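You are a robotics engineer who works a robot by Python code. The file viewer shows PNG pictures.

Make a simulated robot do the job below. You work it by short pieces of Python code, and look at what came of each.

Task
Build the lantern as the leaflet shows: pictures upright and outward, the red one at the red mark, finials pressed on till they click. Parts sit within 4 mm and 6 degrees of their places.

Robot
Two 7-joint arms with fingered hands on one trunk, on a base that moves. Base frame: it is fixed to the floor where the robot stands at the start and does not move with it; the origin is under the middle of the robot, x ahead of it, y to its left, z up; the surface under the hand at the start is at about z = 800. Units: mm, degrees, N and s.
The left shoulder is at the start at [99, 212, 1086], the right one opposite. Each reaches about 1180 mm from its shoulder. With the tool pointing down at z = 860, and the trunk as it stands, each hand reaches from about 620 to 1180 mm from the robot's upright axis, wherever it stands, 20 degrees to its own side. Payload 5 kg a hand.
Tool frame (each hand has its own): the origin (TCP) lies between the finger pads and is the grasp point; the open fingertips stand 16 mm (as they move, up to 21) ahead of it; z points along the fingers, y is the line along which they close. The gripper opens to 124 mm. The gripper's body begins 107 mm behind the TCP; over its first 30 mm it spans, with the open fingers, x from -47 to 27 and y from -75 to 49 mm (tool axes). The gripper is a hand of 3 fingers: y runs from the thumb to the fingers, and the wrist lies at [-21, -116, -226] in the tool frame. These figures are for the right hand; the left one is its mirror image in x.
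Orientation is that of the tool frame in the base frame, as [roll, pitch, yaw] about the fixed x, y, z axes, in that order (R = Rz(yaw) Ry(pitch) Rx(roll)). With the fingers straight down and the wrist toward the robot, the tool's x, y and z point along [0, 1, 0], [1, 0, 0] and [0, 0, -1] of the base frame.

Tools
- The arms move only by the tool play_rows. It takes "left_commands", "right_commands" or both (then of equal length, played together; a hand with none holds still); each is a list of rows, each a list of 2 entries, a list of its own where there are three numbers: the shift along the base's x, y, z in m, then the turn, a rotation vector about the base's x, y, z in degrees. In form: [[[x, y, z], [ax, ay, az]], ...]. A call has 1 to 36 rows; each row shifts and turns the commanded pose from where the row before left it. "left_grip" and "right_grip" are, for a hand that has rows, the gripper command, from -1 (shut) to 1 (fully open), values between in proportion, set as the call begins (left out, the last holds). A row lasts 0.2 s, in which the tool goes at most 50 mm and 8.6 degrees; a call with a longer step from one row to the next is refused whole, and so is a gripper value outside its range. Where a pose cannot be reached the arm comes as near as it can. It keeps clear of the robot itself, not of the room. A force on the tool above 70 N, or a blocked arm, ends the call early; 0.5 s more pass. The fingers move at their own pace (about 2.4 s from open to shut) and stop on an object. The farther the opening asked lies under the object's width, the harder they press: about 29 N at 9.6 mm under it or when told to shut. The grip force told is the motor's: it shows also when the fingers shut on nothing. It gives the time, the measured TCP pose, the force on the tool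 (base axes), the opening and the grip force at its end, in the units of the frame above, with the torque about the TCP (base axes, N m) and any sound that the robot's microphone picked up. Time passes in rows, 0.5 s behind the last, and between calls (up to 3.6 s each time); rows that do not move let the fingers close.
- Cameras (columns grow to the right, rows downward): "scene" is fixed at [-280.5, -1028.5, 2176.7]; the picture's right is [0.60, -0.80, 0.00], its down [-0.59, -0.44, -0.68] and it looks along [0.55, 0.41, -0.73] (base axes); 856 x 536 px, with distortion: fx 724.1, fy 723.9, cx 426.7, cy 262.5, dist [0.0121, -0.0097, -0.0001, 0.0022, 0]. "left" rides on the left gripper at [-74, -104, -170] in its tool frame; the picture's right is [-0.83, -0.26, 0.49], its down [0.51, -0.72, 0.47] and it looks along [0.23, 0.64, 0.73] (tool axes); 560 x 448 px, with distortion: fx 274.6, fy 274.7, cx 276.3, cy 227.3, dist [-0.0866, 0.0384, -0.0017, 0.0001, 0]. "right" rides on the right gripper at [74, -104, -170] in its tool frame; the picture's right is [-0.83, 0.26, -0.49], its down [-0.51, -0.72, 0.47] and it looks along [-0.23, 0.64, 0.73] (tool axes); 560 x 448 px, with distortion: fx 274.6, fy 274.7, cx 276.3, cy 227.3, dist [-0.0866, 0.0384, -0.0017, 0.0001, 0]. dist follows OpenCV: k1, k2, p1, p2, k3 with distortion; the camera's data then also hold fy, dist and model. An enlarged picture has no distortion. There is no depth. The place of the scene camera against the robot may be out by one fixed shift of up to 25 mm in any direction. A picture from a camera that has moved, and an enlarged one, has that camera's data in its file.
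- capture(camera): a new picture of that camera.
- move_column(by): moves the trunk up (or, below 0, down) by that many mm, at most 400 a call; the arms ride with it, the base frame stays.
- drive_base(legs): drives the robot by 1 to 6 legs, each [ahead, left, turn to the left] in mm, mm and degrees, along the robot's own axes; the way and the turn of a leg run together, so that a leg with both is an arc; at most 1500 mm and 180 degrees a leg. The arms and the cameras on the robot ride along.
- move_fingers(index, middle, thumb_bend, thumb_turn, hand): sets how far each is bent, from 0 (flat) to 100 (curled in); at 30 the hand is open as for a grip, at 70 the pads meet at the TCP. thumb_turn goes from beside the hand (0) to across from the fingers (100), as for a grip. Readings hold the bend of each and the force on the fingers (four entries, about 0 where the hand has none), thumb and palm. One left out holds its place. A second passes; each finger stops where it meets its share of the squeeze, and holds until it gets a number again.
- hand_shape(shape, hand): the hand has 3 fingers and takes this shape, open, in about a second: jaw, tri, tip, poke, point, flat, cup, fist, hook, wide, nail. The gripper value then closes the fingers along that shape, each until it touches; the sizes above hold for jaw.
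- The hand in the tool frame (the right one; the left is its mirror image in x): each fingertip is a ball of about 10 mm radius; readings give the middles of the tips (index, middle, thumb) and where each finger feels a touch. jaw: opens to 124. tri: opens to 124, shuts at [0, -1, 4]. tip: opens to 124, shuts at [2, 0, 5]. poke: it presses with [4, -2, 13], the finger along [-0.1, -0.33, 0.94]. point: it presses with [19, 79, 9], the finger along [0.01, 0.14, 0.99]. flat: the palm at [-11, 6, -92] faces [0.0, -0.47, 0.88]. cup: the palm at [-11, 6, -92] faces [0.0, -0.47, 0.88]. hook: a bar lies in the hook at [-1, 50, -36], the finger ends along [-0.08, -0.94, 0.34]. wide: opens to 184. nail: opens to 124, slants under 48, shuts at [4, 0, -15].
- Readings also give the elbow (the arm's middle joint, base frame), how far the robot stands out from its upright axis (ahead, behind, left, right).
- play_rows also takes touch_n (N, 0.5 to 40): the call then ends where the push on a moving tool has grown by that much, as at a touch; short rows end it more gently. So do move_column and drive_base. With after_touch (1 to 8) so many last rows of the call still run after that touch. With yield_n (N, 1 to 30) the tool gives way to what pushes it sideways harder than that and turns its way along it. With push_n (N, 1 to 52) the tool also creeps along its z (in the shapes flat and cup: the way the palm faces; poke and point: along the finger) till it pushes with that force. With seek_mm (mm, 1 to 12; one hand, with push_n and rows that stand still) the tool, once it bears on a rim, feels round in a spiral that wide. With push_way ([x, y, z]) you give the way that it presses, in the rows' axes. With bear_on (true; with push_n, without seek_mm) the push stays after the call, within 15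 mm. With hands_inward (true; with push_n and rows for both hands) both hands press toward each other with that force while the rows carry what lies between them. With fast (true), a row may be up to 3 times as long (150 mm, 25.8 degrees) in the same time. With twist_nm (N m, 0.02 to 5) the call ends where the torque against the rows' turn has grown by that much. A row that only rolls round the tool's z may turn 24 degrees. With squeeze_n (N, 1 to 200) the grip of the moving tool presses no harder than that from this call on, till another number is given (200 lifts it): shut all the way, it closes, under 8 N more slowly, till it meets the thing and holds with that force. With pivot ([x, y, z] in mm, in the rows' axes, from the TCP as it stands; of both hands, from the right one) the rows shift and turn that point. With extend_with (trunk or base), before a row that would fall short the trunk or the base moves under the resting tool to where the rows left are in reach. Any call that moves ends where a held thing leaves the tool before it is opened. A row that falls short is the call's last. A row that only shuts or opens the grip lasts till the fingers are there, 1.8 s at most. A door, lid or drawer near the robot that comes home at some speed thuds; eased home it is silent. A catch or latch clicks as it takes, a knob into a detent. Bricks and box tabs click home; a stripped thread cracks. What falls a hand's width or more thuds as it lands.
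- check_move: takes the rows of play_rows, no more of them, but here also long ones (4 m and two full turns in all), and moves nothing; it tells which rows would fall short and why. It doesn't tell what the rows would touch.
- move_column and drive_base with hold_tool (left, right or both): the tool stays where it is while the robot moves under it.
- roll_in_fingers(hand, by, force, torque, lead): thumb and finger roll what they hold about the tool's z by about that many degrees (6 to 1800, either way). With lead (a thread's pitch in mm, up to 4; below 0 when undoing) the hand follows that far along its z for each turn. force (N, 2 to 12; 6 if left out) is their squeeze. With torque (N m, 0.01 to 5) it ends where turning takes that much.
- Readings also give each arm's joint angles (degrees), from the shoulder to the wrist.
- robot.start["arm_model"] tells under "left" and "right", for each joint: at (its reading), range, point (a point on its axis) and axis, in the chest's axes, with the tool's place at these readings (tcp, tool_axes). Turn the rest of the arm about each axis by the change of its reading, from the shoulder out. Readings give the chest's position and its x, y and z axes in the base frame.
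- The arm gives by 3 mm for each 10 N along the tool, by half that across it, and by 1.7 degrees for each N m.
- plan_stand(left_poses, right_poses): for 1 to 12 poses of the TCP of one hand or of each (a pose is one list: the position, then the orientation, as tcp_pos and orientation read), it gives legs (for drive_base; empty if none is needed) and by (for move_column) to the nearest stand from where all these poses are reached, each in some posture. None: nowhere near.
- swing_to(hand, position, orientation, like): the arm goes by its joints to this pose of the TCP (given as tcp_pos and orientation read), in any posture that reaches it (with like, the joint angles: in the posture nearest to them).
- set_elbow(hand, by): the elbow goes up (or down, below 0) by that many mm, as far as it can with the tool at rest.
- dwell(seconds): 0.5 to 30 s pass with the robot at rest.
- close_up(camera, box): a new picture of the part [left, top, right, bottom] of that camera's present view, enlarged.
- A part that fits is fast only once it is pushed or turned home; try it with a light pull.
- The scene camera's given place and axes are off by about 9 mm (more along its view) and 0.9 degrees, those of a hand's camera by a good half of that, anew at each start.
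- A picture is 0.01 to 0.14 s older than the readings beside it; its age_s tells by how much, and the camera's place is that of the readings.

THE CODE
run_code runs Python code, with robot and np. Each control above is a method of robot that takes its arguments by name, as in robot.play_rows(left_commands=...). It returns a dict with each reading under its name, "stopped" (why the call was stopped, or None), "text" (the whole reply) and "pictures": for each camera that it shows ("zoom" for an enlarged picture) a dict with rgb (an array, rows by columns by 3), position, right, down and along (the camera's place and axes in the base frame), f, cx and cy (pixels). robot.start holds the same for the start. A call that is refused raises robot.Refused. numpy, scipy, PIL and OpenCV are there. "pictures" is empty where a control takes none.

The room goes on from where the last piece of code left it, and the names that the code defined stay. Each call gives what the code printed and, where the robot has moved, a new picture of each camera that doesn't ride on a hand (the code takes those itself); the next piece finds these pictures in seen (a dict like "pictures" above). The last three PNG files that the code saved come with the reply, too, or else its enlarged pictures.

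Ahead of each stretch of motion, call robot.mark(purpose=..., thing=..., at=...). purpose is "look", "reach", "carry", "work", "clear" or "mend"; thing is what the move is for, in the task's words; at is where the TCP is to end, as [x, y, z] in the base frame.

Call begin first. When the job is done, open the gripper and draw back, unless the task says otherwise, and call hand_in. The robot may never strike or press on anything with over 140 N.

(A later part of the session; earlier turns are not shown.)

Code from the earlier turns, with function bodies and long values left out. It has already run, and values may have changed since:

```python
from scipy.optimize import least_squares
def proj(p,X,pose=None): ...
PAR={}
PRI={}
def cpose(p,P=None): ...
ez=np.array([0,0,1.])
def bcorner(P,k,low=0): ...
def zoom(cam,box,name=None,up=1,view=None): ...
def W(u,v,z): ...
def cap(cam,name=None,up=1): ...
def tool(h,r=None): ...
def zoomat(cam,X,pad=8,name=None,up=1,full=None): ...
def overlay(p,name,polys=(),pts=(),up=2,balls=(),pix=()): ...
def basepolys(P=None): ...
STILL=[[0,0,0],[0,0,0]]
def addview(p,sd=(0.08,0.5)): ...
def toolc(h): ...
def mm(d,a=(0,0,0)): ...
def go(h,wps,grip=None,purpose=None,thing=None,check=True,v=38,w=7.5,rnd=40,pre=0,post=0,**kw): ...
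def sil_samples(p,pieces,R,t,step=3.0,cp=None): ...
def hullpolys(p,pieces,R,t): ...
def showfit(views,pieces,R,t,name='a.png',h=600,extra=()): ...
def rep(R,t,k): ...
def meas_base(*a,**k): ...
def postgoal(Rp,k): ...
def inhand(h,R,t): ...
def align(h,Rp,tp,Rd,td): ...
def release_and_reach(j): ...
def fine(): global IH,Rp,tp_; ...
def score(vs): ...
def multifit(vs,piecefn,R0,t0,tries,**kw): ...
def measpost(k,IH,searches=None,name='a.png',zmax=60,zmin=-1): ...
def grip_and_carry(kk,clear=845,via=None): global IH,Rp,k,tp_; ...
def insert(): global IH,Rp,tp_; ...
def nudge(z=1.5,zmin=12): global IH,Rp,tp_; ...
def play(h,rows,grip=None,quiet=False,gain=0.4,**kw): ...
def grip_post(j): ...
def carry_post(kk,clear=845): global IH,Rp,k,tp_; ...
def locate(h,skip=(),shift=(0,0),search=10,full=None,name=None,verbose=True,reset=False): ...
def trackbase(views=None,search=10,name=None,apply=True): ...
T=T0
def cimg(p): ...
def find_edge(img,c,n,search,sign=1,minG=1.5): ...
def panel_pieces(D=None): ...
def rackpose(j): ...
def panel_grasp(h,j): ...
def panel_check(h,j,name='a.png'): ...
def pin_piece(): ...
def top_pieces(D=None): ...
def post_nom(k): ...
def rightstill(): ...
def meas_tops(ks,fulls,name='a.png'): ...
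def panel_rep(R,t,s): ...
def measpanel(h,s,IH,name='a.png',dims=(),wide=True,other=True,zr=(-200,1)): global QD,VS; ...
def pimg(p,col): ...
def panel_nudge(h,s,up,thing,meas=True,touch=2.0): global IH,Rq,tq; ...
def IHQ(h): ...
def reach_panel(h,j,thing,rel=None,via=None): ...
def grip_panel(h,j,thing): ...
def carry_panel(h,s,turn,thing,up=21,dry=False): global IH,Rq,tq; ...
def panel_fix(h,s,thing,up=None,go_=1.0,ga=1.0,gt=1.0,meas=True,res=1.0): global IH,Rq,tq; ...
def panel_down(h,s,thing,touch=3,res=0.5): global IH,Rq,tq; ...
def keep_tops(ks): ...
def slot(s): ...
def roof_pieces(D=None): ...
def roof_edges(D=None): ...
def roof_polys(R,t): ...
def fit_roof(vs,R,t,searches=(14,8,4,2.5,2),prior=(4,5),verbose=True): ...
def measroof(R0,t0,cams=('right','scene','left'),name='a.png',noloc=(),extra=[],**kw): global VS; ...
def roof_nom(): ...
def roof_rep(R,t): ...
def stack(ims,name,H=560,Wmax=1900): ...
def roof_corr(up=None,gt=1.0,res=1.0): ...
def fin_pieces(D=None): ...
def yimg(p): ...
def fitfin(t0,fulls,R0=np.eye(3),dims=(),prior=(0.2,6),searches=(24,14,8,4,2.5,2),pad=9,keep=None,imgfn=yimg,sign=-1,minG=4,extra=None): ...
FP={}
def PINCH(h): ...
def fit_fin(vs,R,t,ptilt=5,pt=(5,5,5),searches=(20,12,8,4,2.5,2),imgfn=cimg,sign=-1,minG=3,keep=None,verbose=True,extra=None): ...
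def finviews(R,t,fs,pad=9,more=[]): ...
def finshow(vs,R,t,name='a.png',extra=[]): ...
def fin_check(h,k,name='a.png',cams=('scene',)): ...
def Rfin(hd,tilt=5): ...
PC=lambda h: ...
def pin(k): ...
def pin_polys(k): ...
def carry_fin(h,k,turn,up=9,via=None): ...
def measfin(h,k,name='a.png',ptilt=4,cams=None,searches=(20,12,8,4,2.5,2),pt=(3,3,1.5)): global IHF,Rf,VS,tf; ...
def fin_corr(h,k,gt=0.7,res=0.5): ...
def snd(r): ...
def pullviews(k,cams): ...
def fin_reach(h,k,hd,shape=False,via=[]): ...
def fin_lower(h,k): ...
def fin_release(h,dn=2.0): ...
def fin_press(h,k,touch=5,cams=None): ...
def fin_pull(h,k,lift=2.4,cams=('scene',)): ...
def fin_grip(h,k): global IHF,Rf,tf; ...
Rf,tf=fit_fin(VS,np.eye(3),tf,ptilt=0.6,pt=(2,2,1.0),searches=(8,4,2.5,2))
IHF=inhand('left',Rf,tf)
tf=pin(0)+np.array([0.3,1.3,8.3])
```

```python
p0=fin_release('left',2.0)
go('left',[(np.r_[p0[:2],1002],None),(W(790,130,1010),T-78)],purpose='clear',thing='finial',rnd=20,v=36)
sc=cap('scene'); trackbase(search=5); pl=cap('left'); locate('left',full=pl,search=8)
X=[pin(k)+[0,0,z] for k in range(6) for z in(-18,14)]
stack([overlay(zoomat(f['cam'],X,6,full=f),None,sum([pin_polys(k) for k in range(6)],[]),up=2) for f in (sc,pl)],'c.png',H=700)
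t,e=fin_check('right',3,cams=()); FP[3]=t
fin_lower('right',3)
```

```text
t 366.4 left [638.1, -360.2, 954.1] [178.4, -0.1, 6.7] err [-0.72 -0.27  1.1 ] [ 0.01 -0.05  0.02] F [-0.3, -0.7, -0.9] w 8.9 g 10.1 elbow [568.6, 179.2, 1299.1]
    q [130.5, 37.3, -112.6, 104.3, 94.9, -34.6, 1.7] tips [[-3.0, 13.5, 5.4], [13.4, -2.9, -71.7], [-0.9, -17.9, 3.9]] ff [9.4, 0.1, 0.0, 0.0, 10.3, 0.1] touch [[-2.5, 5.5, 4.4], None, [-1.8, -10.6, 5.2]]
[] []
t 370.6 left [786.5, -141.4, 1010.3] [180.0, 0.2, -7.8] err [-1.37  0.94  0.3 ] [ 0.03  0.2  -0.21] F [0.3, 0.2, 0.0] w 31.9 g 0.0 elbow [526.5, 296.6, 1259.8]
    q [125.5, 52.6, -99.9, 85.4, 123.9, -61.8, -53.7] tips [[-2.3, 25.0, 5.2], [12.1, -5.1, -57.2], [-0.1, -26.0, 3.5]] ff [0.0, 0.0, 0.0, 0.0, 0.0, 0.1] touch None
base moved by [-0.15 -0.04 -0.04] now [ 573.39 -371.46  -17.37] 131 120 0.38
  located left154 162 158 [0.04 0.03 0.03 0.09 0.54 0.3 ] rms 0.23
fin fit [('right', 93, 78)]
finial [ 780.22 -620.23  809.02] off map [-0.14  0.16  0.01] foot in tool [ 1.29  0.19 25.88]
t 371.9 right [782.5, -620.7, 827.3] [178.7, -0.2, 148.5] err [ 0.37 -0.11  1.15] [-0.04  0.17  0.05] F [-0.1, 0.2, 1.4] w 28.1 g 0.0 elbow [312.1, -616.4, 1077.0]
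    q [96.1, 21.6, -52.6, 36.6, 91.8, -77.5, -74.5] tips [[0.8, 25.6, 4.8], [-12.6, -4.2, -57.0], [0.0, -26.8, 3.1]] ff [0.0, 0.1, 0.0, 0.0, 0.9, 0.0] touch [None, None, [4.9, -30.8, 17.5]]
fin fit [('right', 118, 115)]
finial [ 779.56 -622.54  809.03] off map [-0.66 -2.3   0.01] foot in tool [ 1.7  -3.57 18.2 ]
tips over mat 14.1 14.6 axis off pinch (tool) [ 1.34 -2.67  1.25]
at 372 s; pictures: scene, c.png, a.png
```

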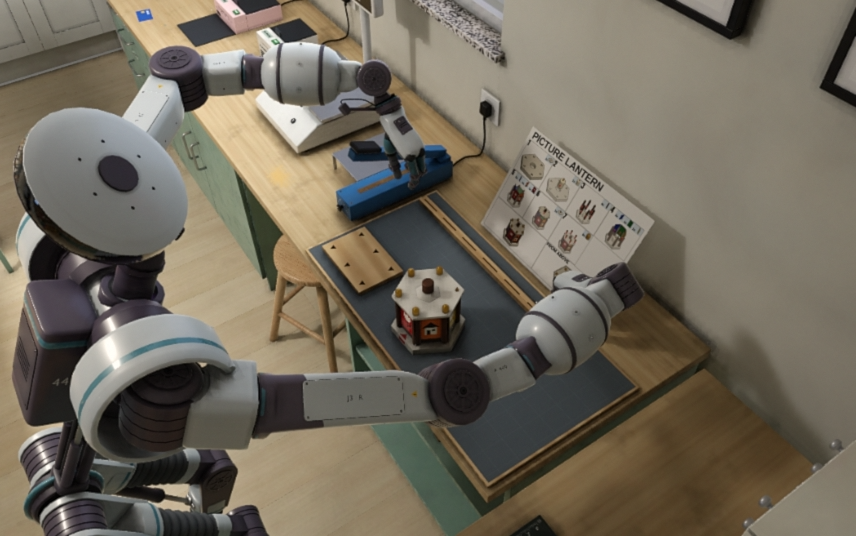

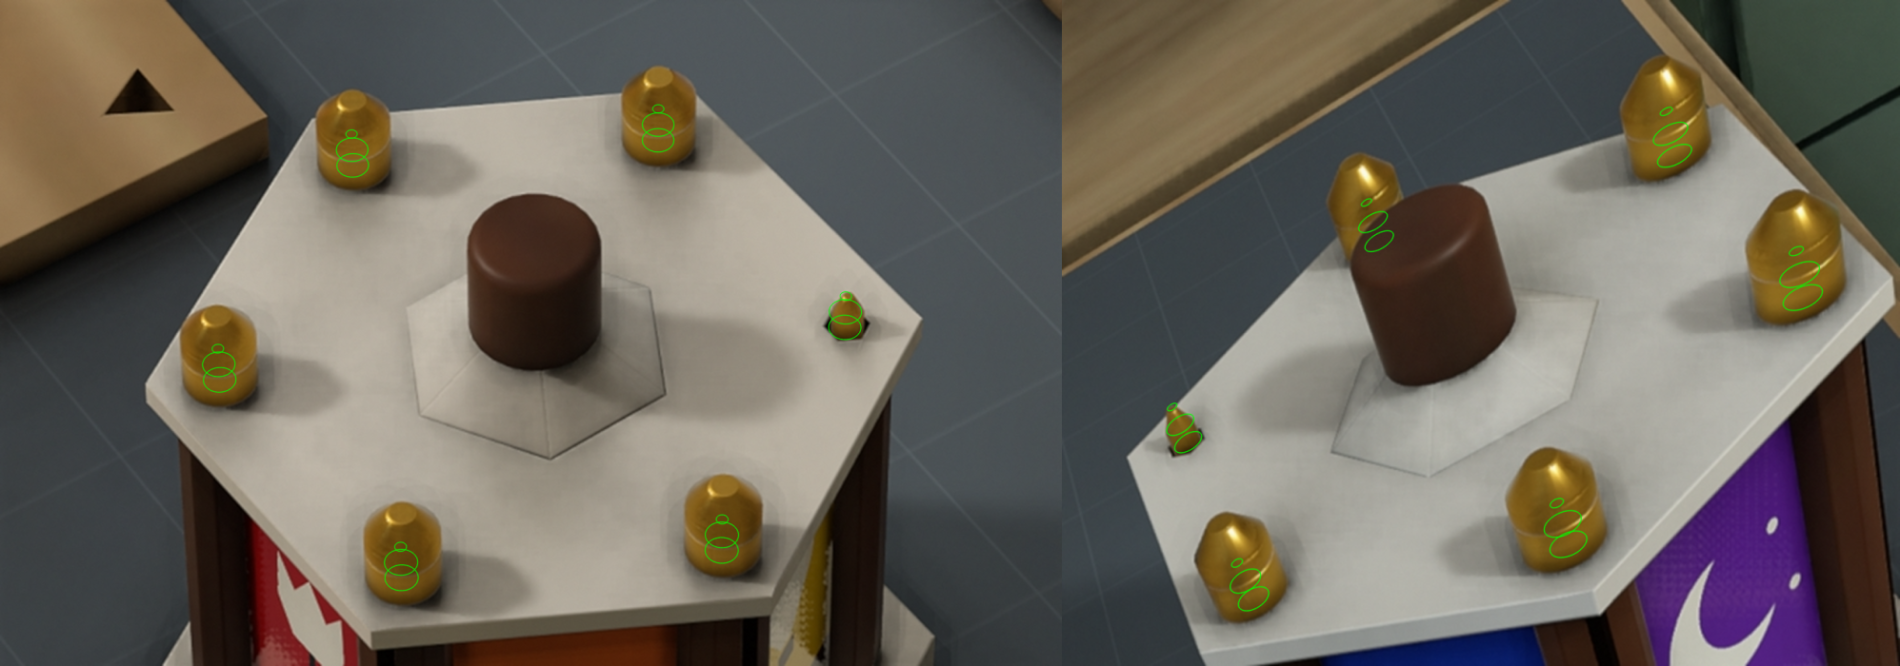

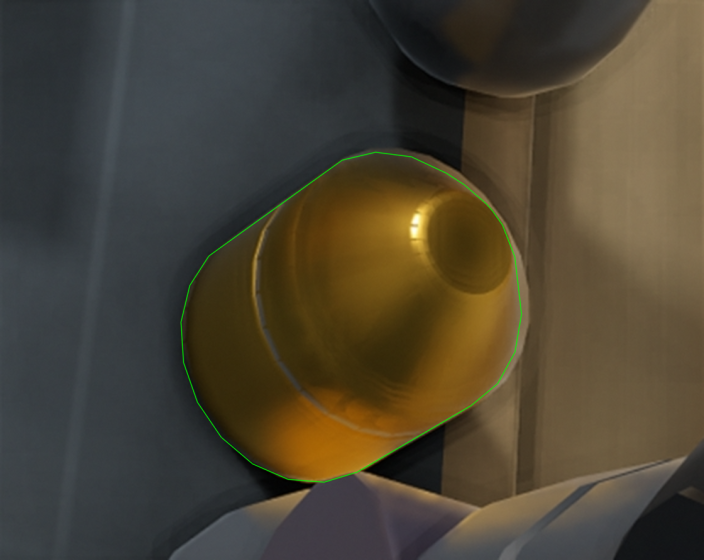

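```python
h='right';k=3
Rc,tc=toolc(h); e=Rc.T@(FP[k]+ez*13-tc)-PC(h); e[2]=0; d=(Rc@e)*0.7*[1,1,0]; print(d)
robot.mark(purpose='reach',thing='finial',at=(tool(h)[1]+d).tolist())
r=play(h,[mm(d)]+[STILL]*3,grip=-1,squeeze_n=10)
f=cap(h); locate(h,full=f,search=8,verbose=False)
vs=finviews(np.eye(3),FP[k],[f],pad=14); Rf,tf=fit_fin(vs,np.eye(3),FP[k],ptilt=1,pt=(2,2,0.3)); finshow(vs,Rf,tf,'b.png')
IHF=inhand(h,Rf,tf); print('in hand',IHF[1],np.degrees(IHF[0][:2,2]))
assert r['right_gripper_force']>3 and abs(IHF[1][0]-1)<2
r=carry_fin('right',5,-10); measfin('right',5,pt=(2,2,1.0),ptilt=1.5)
```

```text
[-1.55 -1.4  -0.  ]
t 373.1 right [779.8, -622.1, 826.4] [178.8, -0.2, 148.4] err [-0.93 -0.06 -0.21] [-0.11  0.15 -0.07] F [0.17, -0.33, -0.01] w 13.3 g 9.7 elbow [312.4, -618.6, 1072.5]
    q [95.9, 21.9, -52.5, 37.0, 91.8, -77.6, -74.4] tips [[3.5, 16.4, 4.7], [-13.4, -4.5, -59.3], [0.1, -15.5, 3.3]] ff [9.1, 0.0, 0.1, 0.0, 9.0, 0.0] touch [[3.1, 8.5, 5.2], None, [0.3, -6.6, 3.7]]
fin fit [('right', 76, 73)]
in hand [-0.05  1.61 17.03] [0.23 1.39]
t 376.1 right [616.8, -421.7, 970.7] [178.8, 0.0, 138.7] err [ 0.08 -0.24 -0.83] [-0.18 -0.05  0.26] F [0.8, -1.4, -0.6] w 10.7 g 10.0 elbow [180.0, -716.8, 1056.9]
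    q [88.0, 40.6, -52.9, 103.3, 81.6, -73.3, -16.5] tips [[2.8, 14.7, 4.9], [-13.5, -3.5, -69.4], [0.2, -15.9, 2.3]] ff [9.2, 0.0, 0.0, 0.0, 9.3, 0.1] touch [[2.7, 8.0, 4.9], None, [0.4, -7.0, 3.8]]
fin fit [('right', 102, 96), ('left', 43, 34), ('scene', 7, 6)]
foot - pin tip [-0.36  1.74  8.49] lean [-0.22  1.69] in hand [ 0.4   0.97 17.3 ] [1.4 2.5]
at 376 s; pictures: scene, b.png, a.png
```

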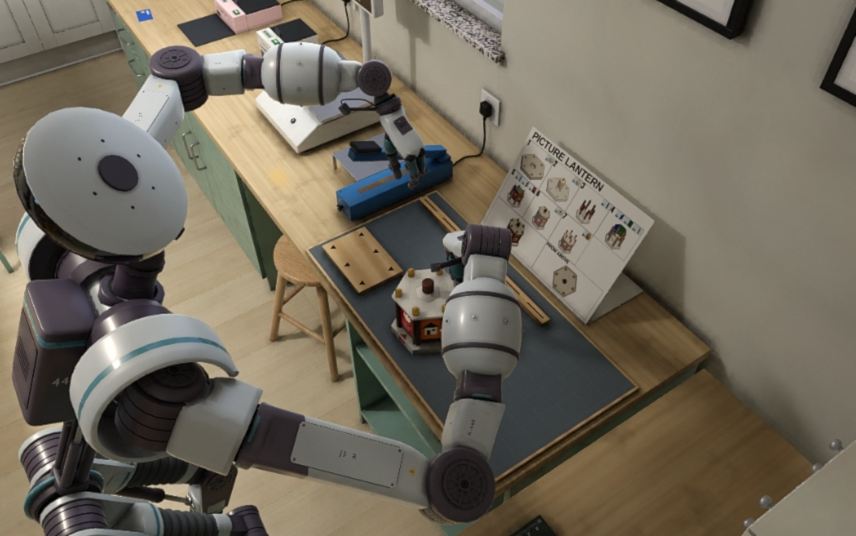

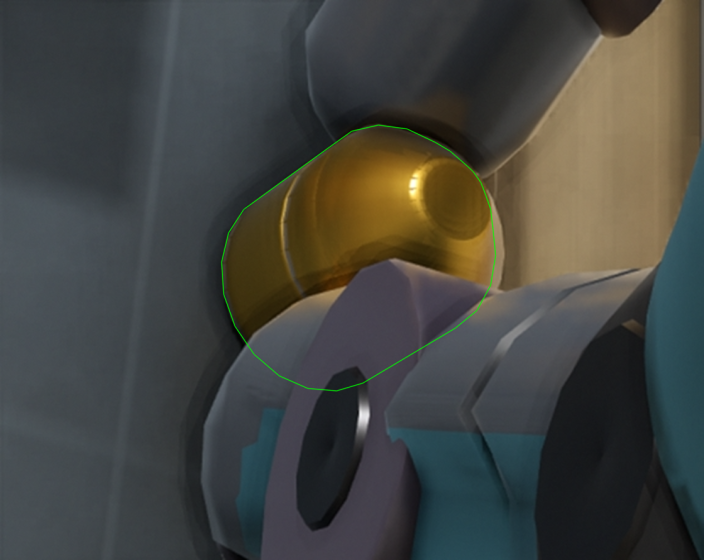

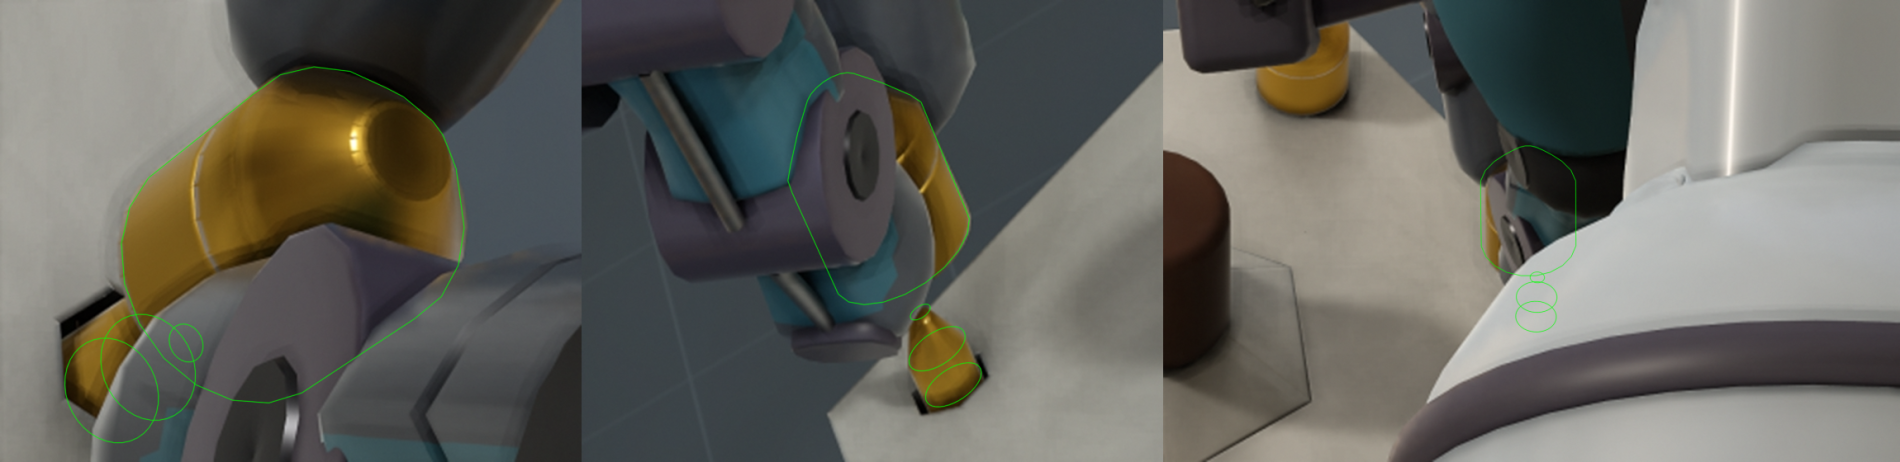

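```python
Rn,tn=roof_nom(); pr=cap('right'); vn='v_'+pr['view']; print(PAR.get(vn))
X=np.vstack(roof_pieces())@Rn.T+tn
z=zoomat('right',X,8,full=pr)
fp=sum([hullpolys(z,fin_pieces(),np.eye(3),pin(k)-ez*10) for k in range(5)],[])
overlay(z,'a.png',roof_polys(Rn,tn)+fp+basepolys()[:1],up=2)
v0=PAR[vn].copy(); PAR[vn]=np.zeros(6)
overlay(z,'b.png',roof_polys(Rn,tn)+sum([hullpolys(z,fin_pieces(),np.eye(3),pin(k)-ez*10) for k in range(5)],[])+basepolys()[:1],up=2); PAR[vn]=v0
```

```text
[ 0.21 -0.03  0.01  0.21  1.51  0.42]
at 376 s; pictures: a.png, b.png
```

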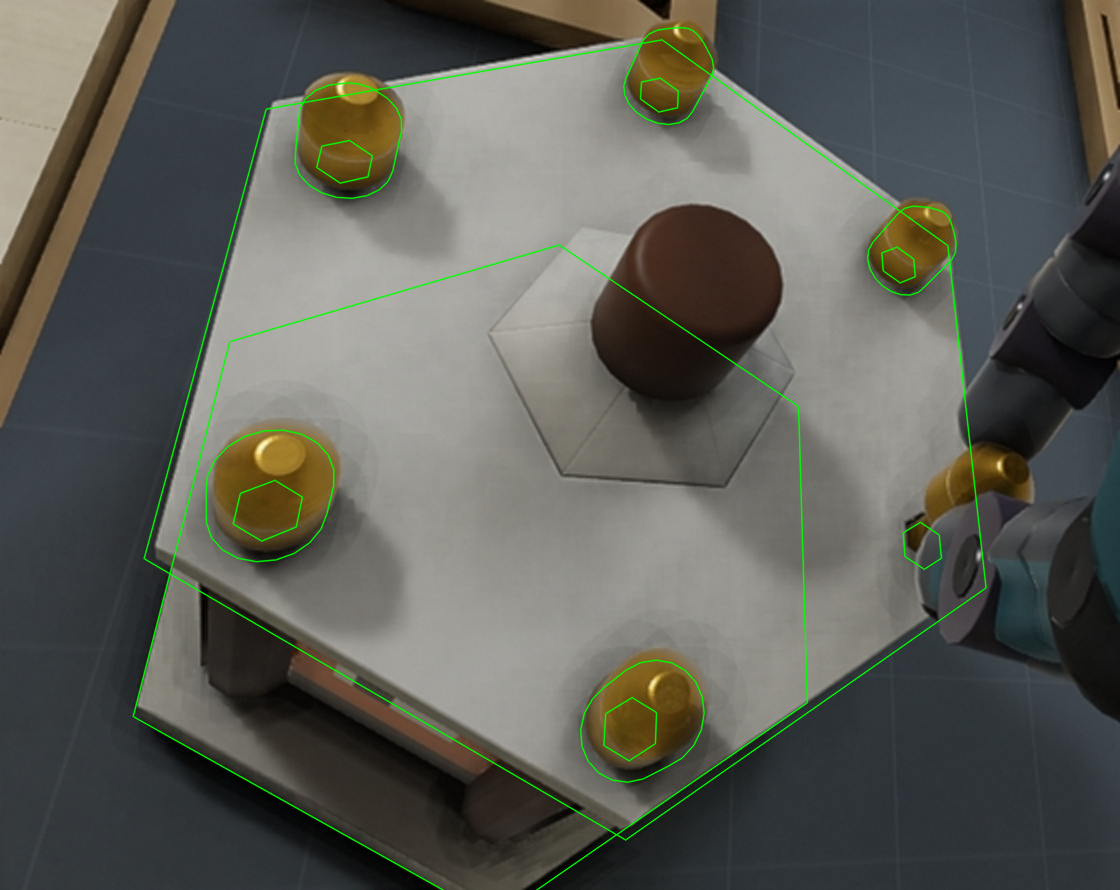

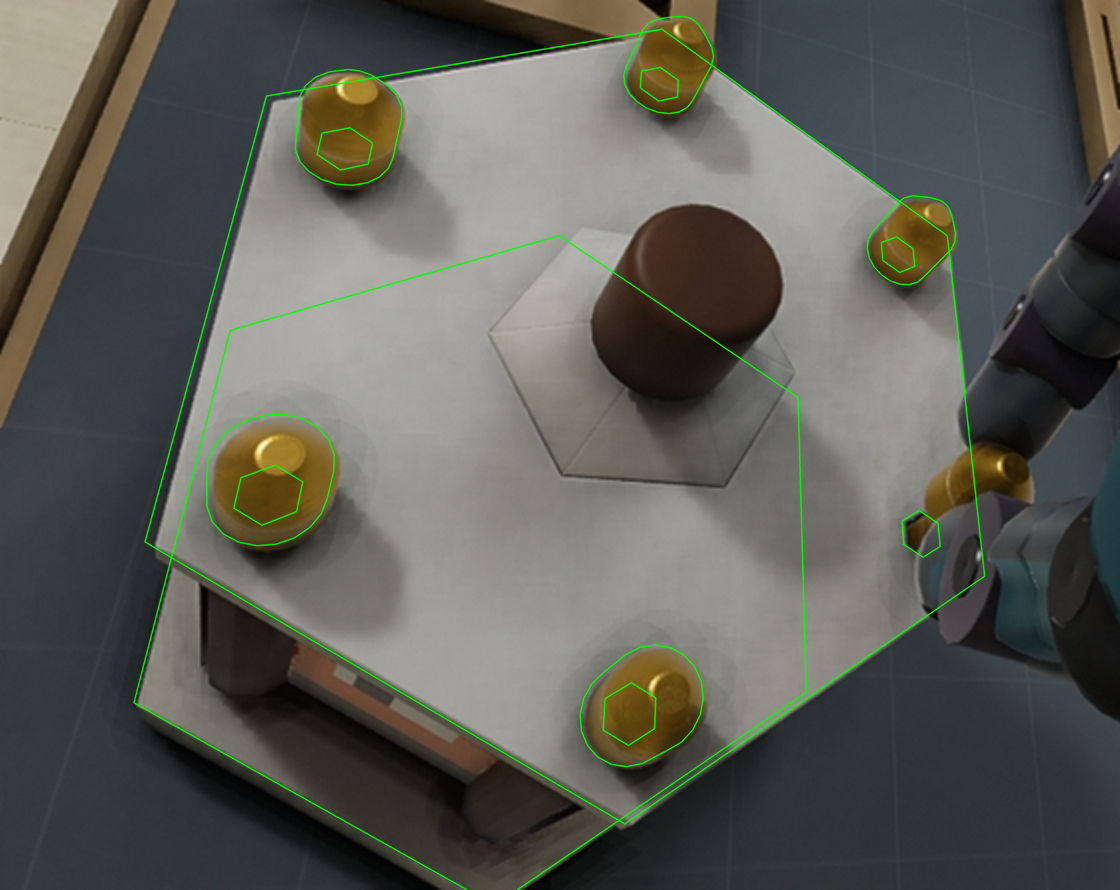

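```python
def locate_fin(z,ks,searches=(8,4,2.5)):
    addview(z); vn='v_'+z['view']; PAR[vn]=np.zeros(6); pcs=fin_pieces()
    for sr in searches:
        cp=cpose(z); X=[];N=[];E=[]
        for k in ks:
            t=pin(k)-ez*10
            for i,a,b,s,n in sil_samples(z,pcs,np.eye(3),t,cp=cp,step=3):
                x=pcs[i][a]*(1-s)+pcs[i][b]*s+t; e=find_edge(yimg(z),proj(z,x,cp),n,sr,-1,4)
                if e: X.append(x);N.append(n);E.append(e[0])
        X=np.array(X);N=np.array(N);E=np.array(E)
        def f(v):
            P=dict(PAR);P[vn]=v[:6]; r=((proj(z,X,cpose(z,P))-E)*N).sum(1)-v[6]
            return np.r_[np.sign(r)*np.sqrt(np.log1p(r**2))/2,(v[:6]-PRI[vn][0])/PRI[vn][1]]
        s=least_squares(f,np.r_[PAR[vn],0]); PAR[vn]=s.x[:6]
    print(len(X),s.x)
locate_fin(z,range(5))
overlay(z,'b.png',roof_polys(Rn,tn)+sum([hullpolys(z,fin_pieces(),np.eye(3),pin(k)-ez*10) for k in range(5)],[]),up=2)
Rc,tc=toolc('right'); Rf,tf=fit_fin(VS,np.eye(3),Rc@IHF[1]+tc,ptilt=1.5,pt=(2,2,1.0),searches=(12,8,4,2.5,2)); finshow(VS,Rf,tf,'a.png',pin_polys(5)); IHF=inhand('right',Rf,tf)
print(tf-pin(5),np.degrees(Rf[:2,2]),IHF[1]); print(fin_corr('right',5,gt=0.3))
```

```text
129 [ 0.06  0.02 -0.02 -0.43  0.47  0.34  0.73]
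fin fit [('right', 102, 94), ('left', 41, 32), ('scene', 22, 21)]
[-0.84  0.23  7.68] [0.21 1.92] [ 0.22  1.23 17.83]
(array([ 0.84, -0.49, -0.02]), array([ 0.58, -0.06,  0.  ]), array([-0.84,  0.23,  7.68]))
at 376 s; pictures: b.png, a.png
```

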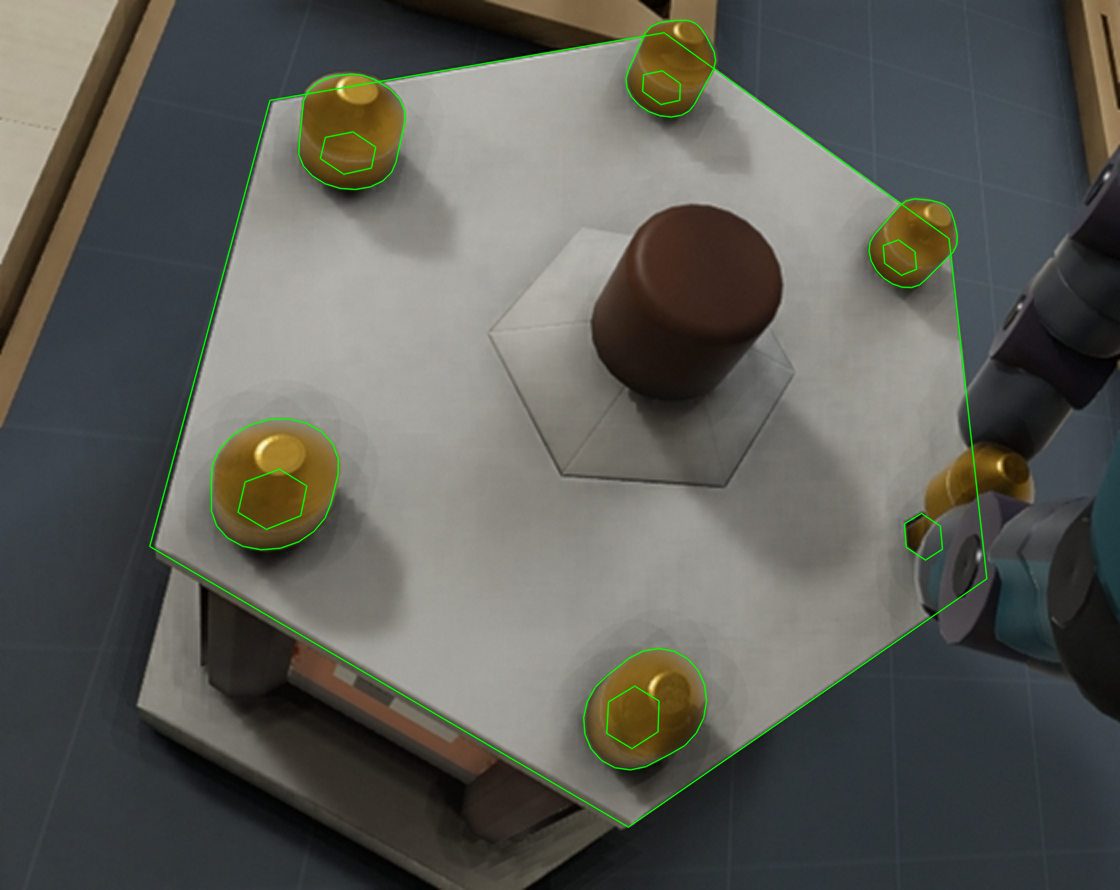

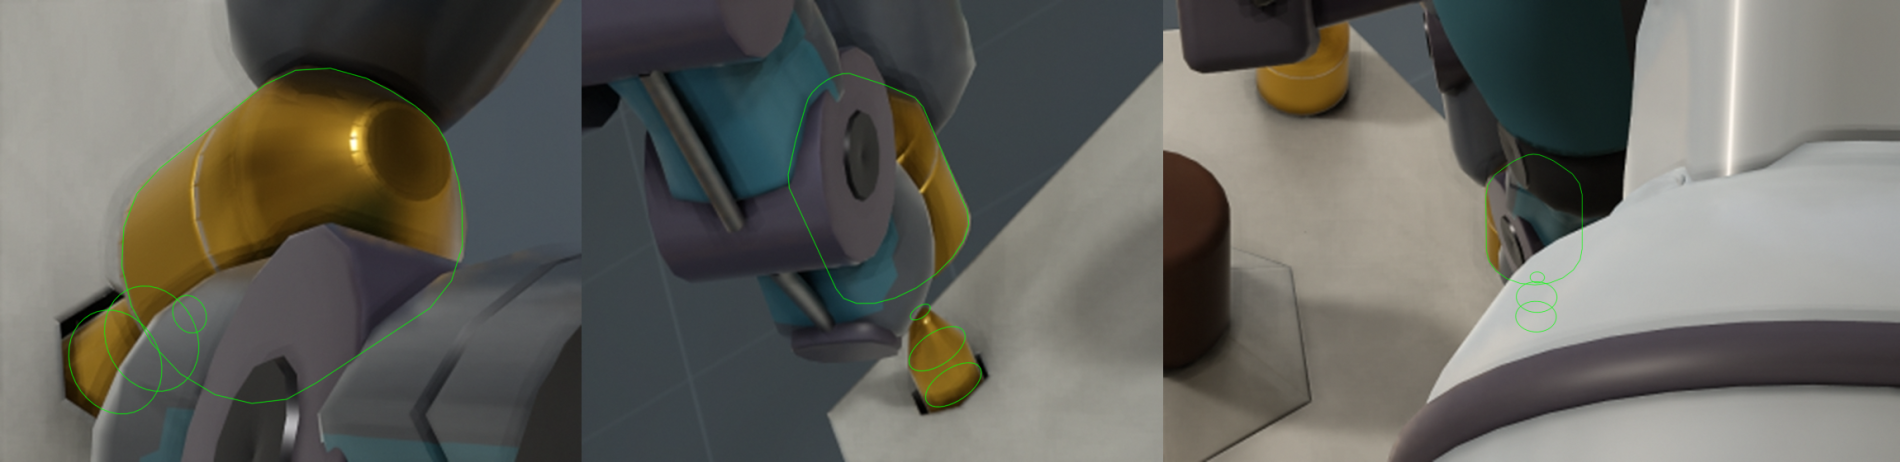

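```python
hd=fin_press('right',5,cams=('right','left'))
```

```text
t 378.1 right [618.1, -420.1, 952.8] [178.1, -0.6, 138.6] err [0.51 1.94 2.62] [0.24 0.02 0.05] F [-0.3, -0.6, 5.1] w 10.7 g 10.4 elbow [174.8, -716.5, 1043.0]
    q [86.2, 40.7, -52.9, 102.9, 81.3, -71.7, -17.7] tips [[2.8, 14.7, 4.9], [-13.5, -3.5, -69.4], [0.2, -15.9, 2.3]] ff [9.7, 0.0, 0.1, 0.0, 10.8, 0.0] touch [[3.0, 8.2, 5.0], None, [0.2, -9.5, 4.8]]
    STOP None {'heard': 'snap'}
[('heard', 'snap')] []
down 17.90000000000009 of 17.684232431074975
fin fit [('right', 109, 103), ('left', 38, 37)]
foot - pin tip [-0.16  0.87 -9.67] lean [0.22 1.06] in hand [ 0.88 -0.32 16.56] [1.11 2.86]
at 378 s; pictures: scene, c.png
```

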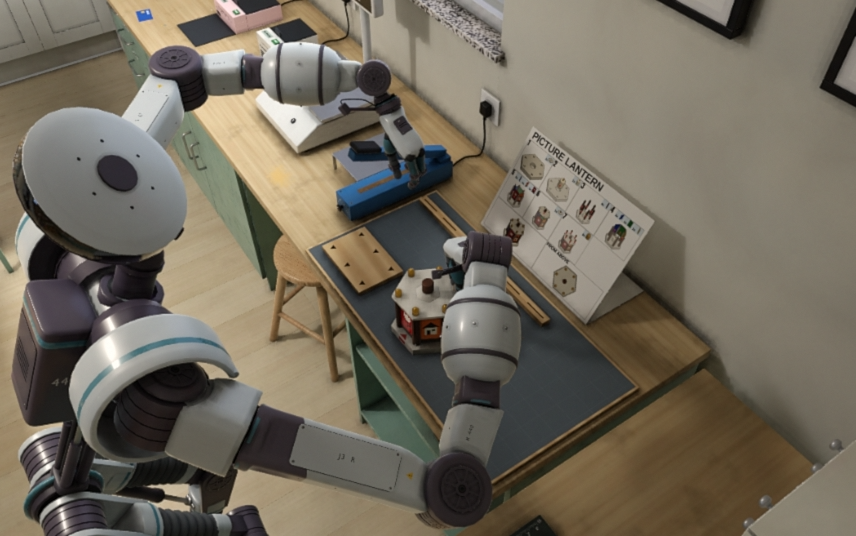

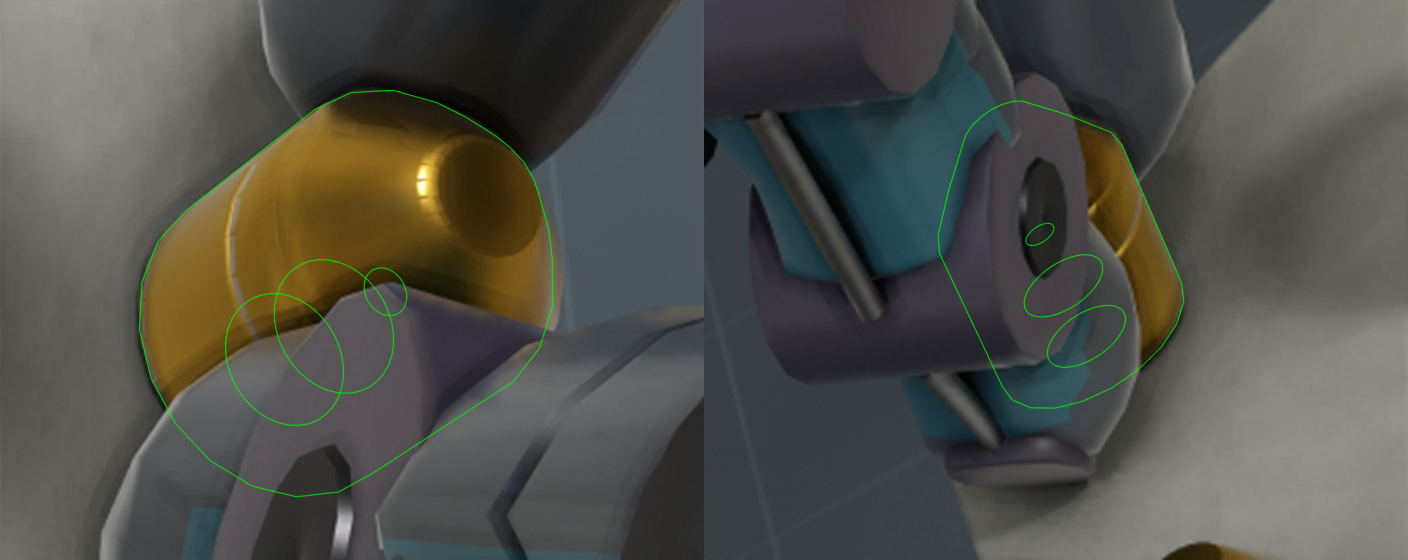

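```python
A=pullviews(5,('left',)); z0=tool('right')[1][2]
robot.mark(purpose='work',thing='finial',at=(tool('right')[1]+ez*1.5).tolist())
r=play('right',[mm([0,0,1.7])]*3+[STILL]*2,touch_n=9); snd(r); print('rose',tool('right')[1][2]-z0)
B=pullviews(5,('left',)); stack([A[0]['rgb'],B[0]['rgb']],'a.png')
```

```text
t 379.4 right [618.7, -421.2, 954.1] [178.2, -0.7, 138.6] err [ 0.9   0.06 -2.23] [0.13 0.15 0.03] F [0.21, 0.08, -2.19] w 10.6 g 9.8 elbow [177.1, -714.8, 1046.3]
    q [86.3, 40.8, -52.8, 103.0, 81.4, -72.0, -17.6] tips [[2.8, 14.7, 4.9], [-13.5, -3.5, -69.4], [1.2, -16.6, 2.7]] ff [8.8, 0.0, 0.1, 0.0, 8.5, 0.0] touch [[2.4, 8.2, 5.5], None, [0.5, -7.9, 3.8]]
[] []
rose 1.3000000000000682
at 379 s; pictures: scene, a.png
```

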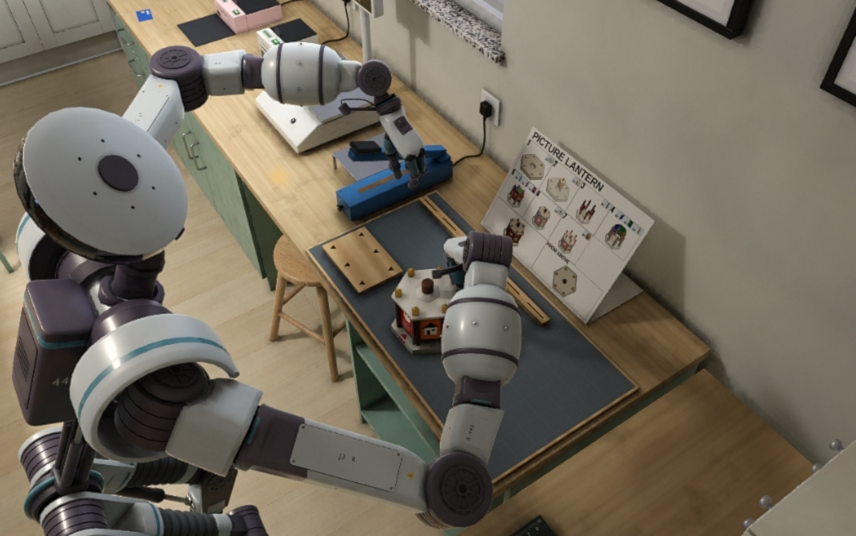

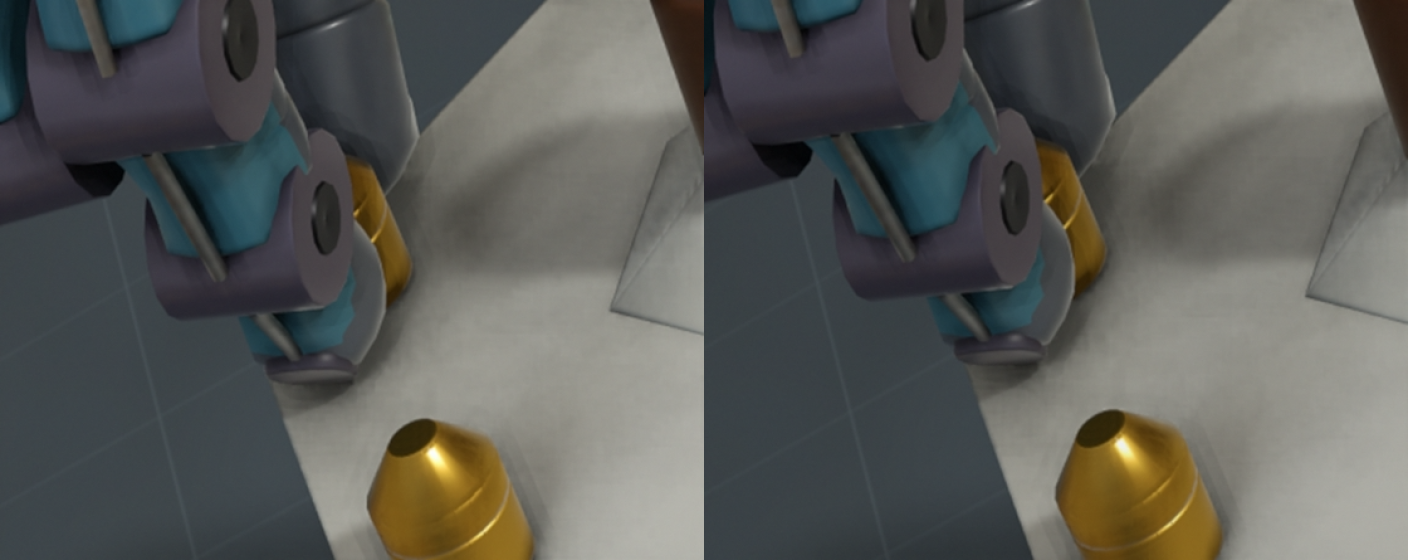

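```python
p0=fin_release('right',2.4)
go('right',[(np.r_[p0[:2],1002],None),(W(790,-440,1010),T+80)],purpose='clear',thing='finial',rnd=20,v=36)
sc=cap('scene'); trackbase(search=5); pl=cap('left'); pr=cap('right'); locate('left',full=pl,search=8); locate('right',full=pr,search=8)
Rn,tn=roof_nom()
X=np.vstack([np.vstack(roof_pieces())@Rn.T+tn,[bcorner(PAR,k_,1) for k_ in range(6)],[pin(k)+ez*12 for k in range(6)]])
zs=[zoomat(f['cam'],X,5,full=f) for f in (sc,pl,pr)]
for z,n in zip(zs,'abc'):
    P=[roof_polys(Rn,tn)[0]]+sum([hullpolys(z,fin_pieces(),np.eye(3),pin(k)-ez*10) for k in range(6)],[])
    overlay(z,n+'.png',P,up=2 if z['cam']!='scene' else 1.6)
for k in range(6):
    t0=pin(k)-ez*10; vs=finviews(np.eye(3),t0,[sc,pl,pr],pad=5); R,t=fit_fin(vs,np.eye(3),t0,ptilt=1.5,pt=(3,3,3),searches=(8,4,2.5,2),verbose=False); print(k,t-t0,np.degrees(R[:2,2]))
```

```text
t 380.6 right [617.4, -421.4, 953.5] [178.2, -0.7, 138.6] err [-0.76 -0.16  0.46] [0.08 0.09 0.02] F [0.6, -0.1, 0.2] w 10.6 g 10.1 elbow [174.6, -716.2, 1042.3]
    q [86.2, 40.8, -52.7, 102.9, 81.4, -71.9, -17.8] tips [[2.8, 14.7, 4.9], [-13.5, -3.5, -69.4], [1.2, -16.6, 2.7]] ff [9.1, 0.0, 0.1, 0.0, 8.8, 0.1] touch [[3.3, 7.6, 5.2], None, [1.1, -7.9, 3.9]]
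    STOP stopped in row 2 (right hand): the force on the tool changed by as much as was asked; the commanded pose now lies on the row's line, as far along as the tool got {}
[] []
t 384.9 right [598.7, -679.5, 1009.4] [-180.0, 0.1, 150.2] err [ 1.9  -0.14 -0.6 ] [-0.05 -0.09 -0.21] F [-0.4, -0.1, 0.3] w 28.6 g 0.0 elbow [133.6, -757.1, 1102.0]
    q [92.5, 48.5, -46.1, 78.9, 99.3, -88.9, -55.2] tips [[2.4, 24.5, 6.5], [-11.8, -4.6, -56.9], [0.1, -26.0, 4.1]] ff [0.1, 0.0, 0.0, 0.0, 0.1, 0.0] touch None
base moved by [ 0.    0.16 -0.04] now [ 573.39 -371.3   -17.42] 130 121 0.42
  located left162 162 157 [ 0.12  0.03 -0.04 -0.29  0.38 -0.46] rms 0.22
  located right162 120 102 [-0.03 -0.03 -0.03  0.28  0.03 -0.17] rms 0.25
0 [ 0.42 -0.24  0.24] [-0.13 -0.05]
1 [0.51 0.09 0.26] [ 0.19 -0.23]
2 [ 0.1  -0.48  0.45] [0.2  0.03]
3 [ 0.29 -0.59  0.47] [ 0.16 -0.12]
4 [ 0.07 -0.51  0.3 ] [0.24 0.17]
5 [-0.3  -0.28  0.31] [-0.49 -0.14]
at 385 s; pictures: scene, a.png, b.png, c.png
```

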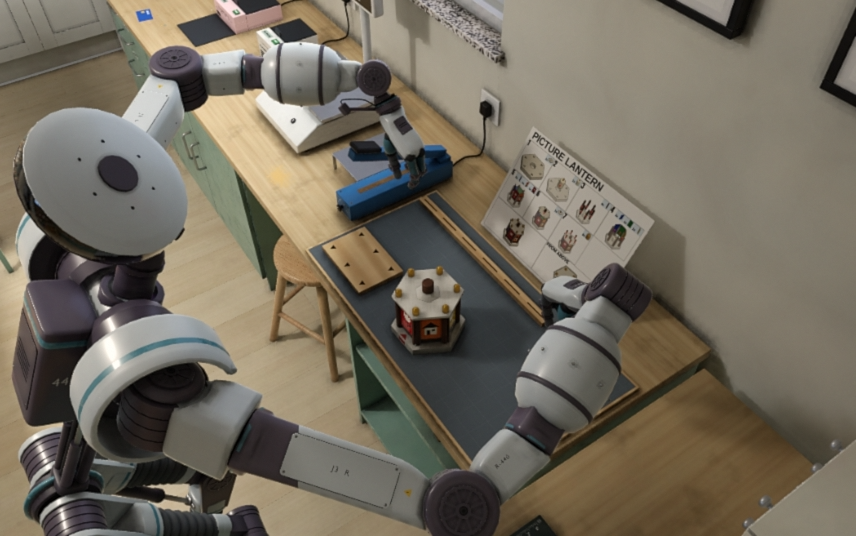

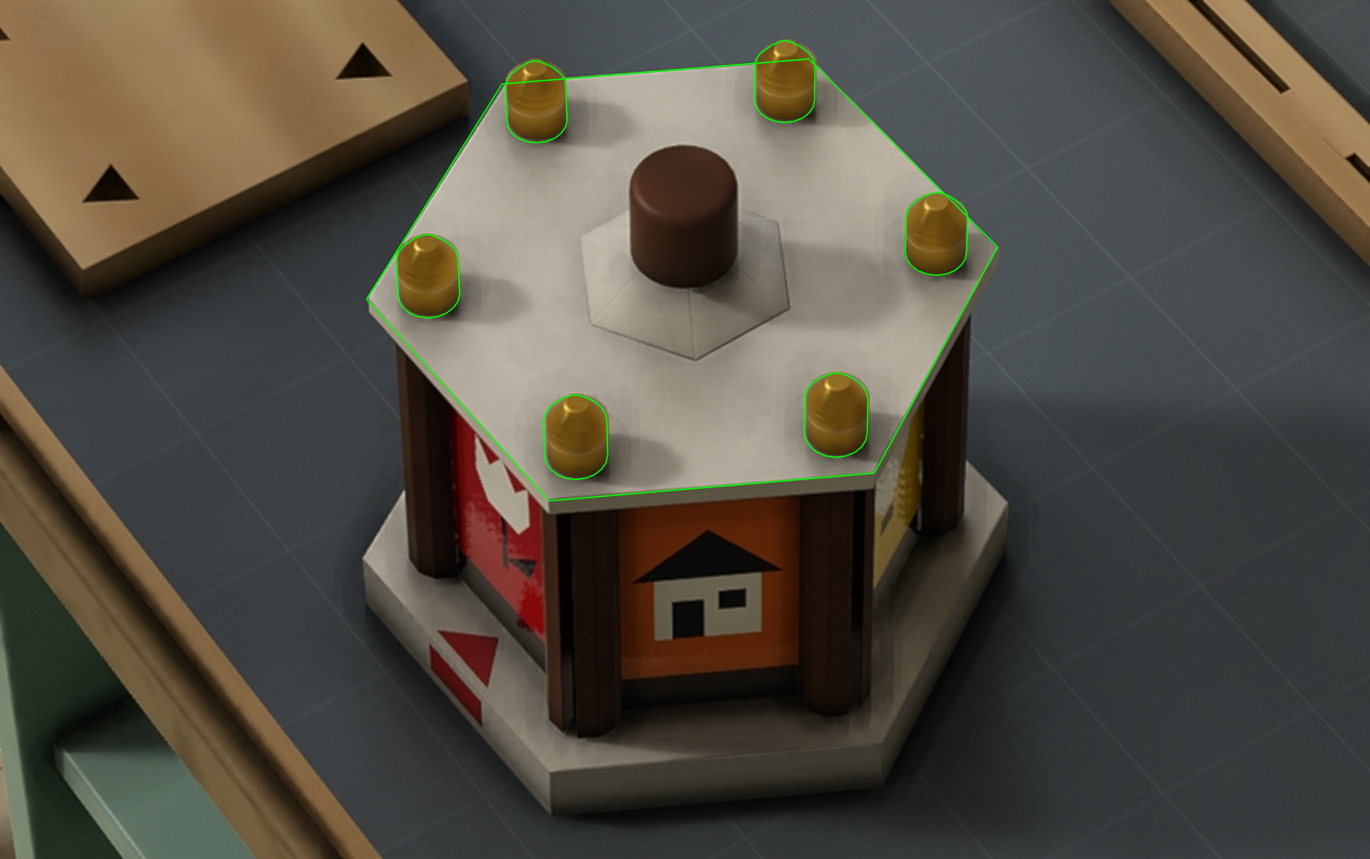

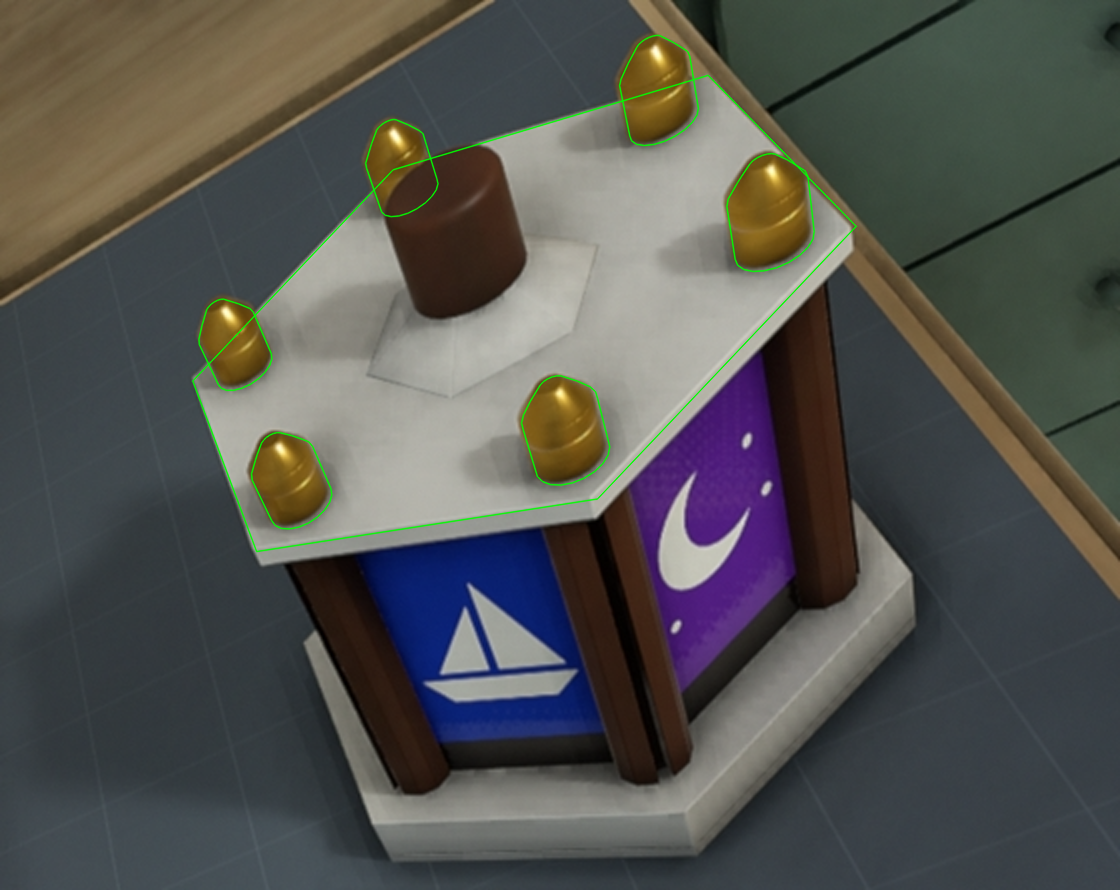

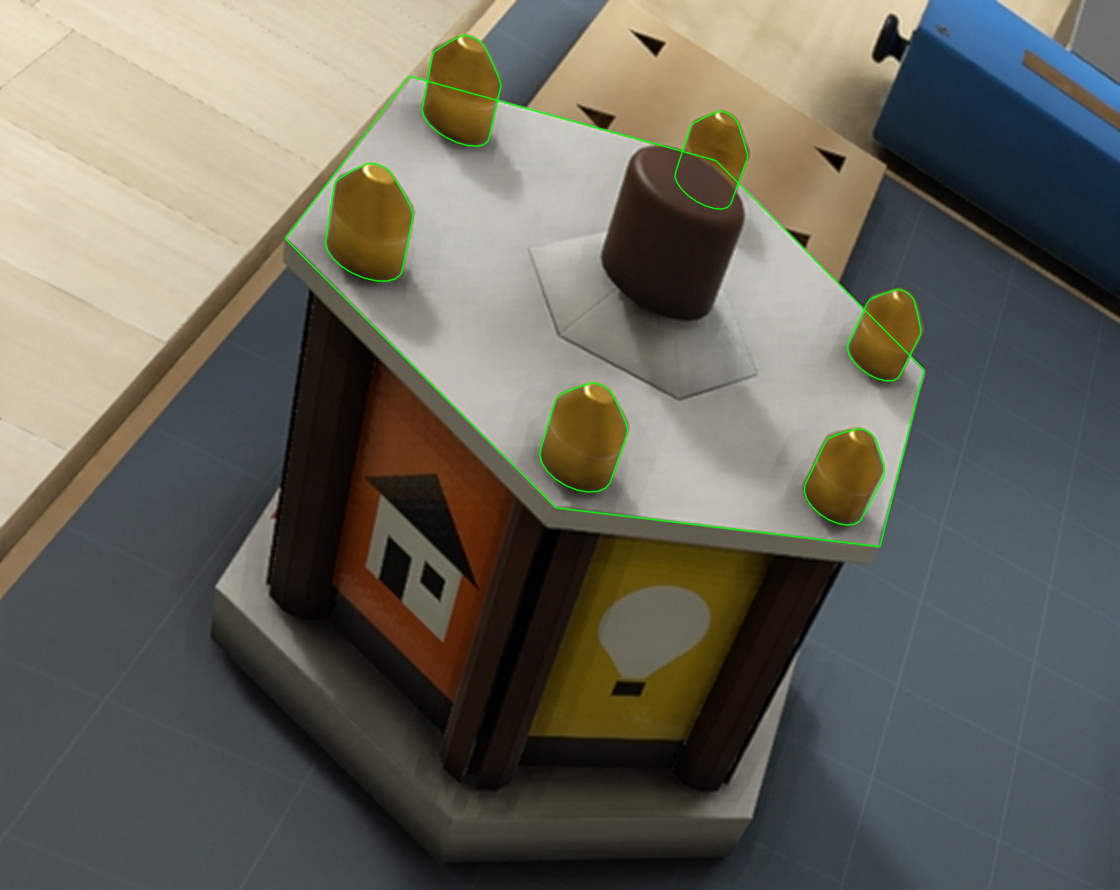

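```python
robot.mark(purpose='clear',thing='lantern',at=tool('right')[1].tolist())
r=robot.play_rows(left_commands=[STILL],right_commands=[STILL],left_grip=1,right_grip=1); print(r['left_width'],r['right_width'],r['stopped'])
z=zoom('scene',[490,165,560,255],'a.png',2); z=zoom('scene',[590,195,655,260],'b.png',1.5)
```

```text
112.2 114.8 None
at 391 s; pictures: scene, a.png, b.png
```

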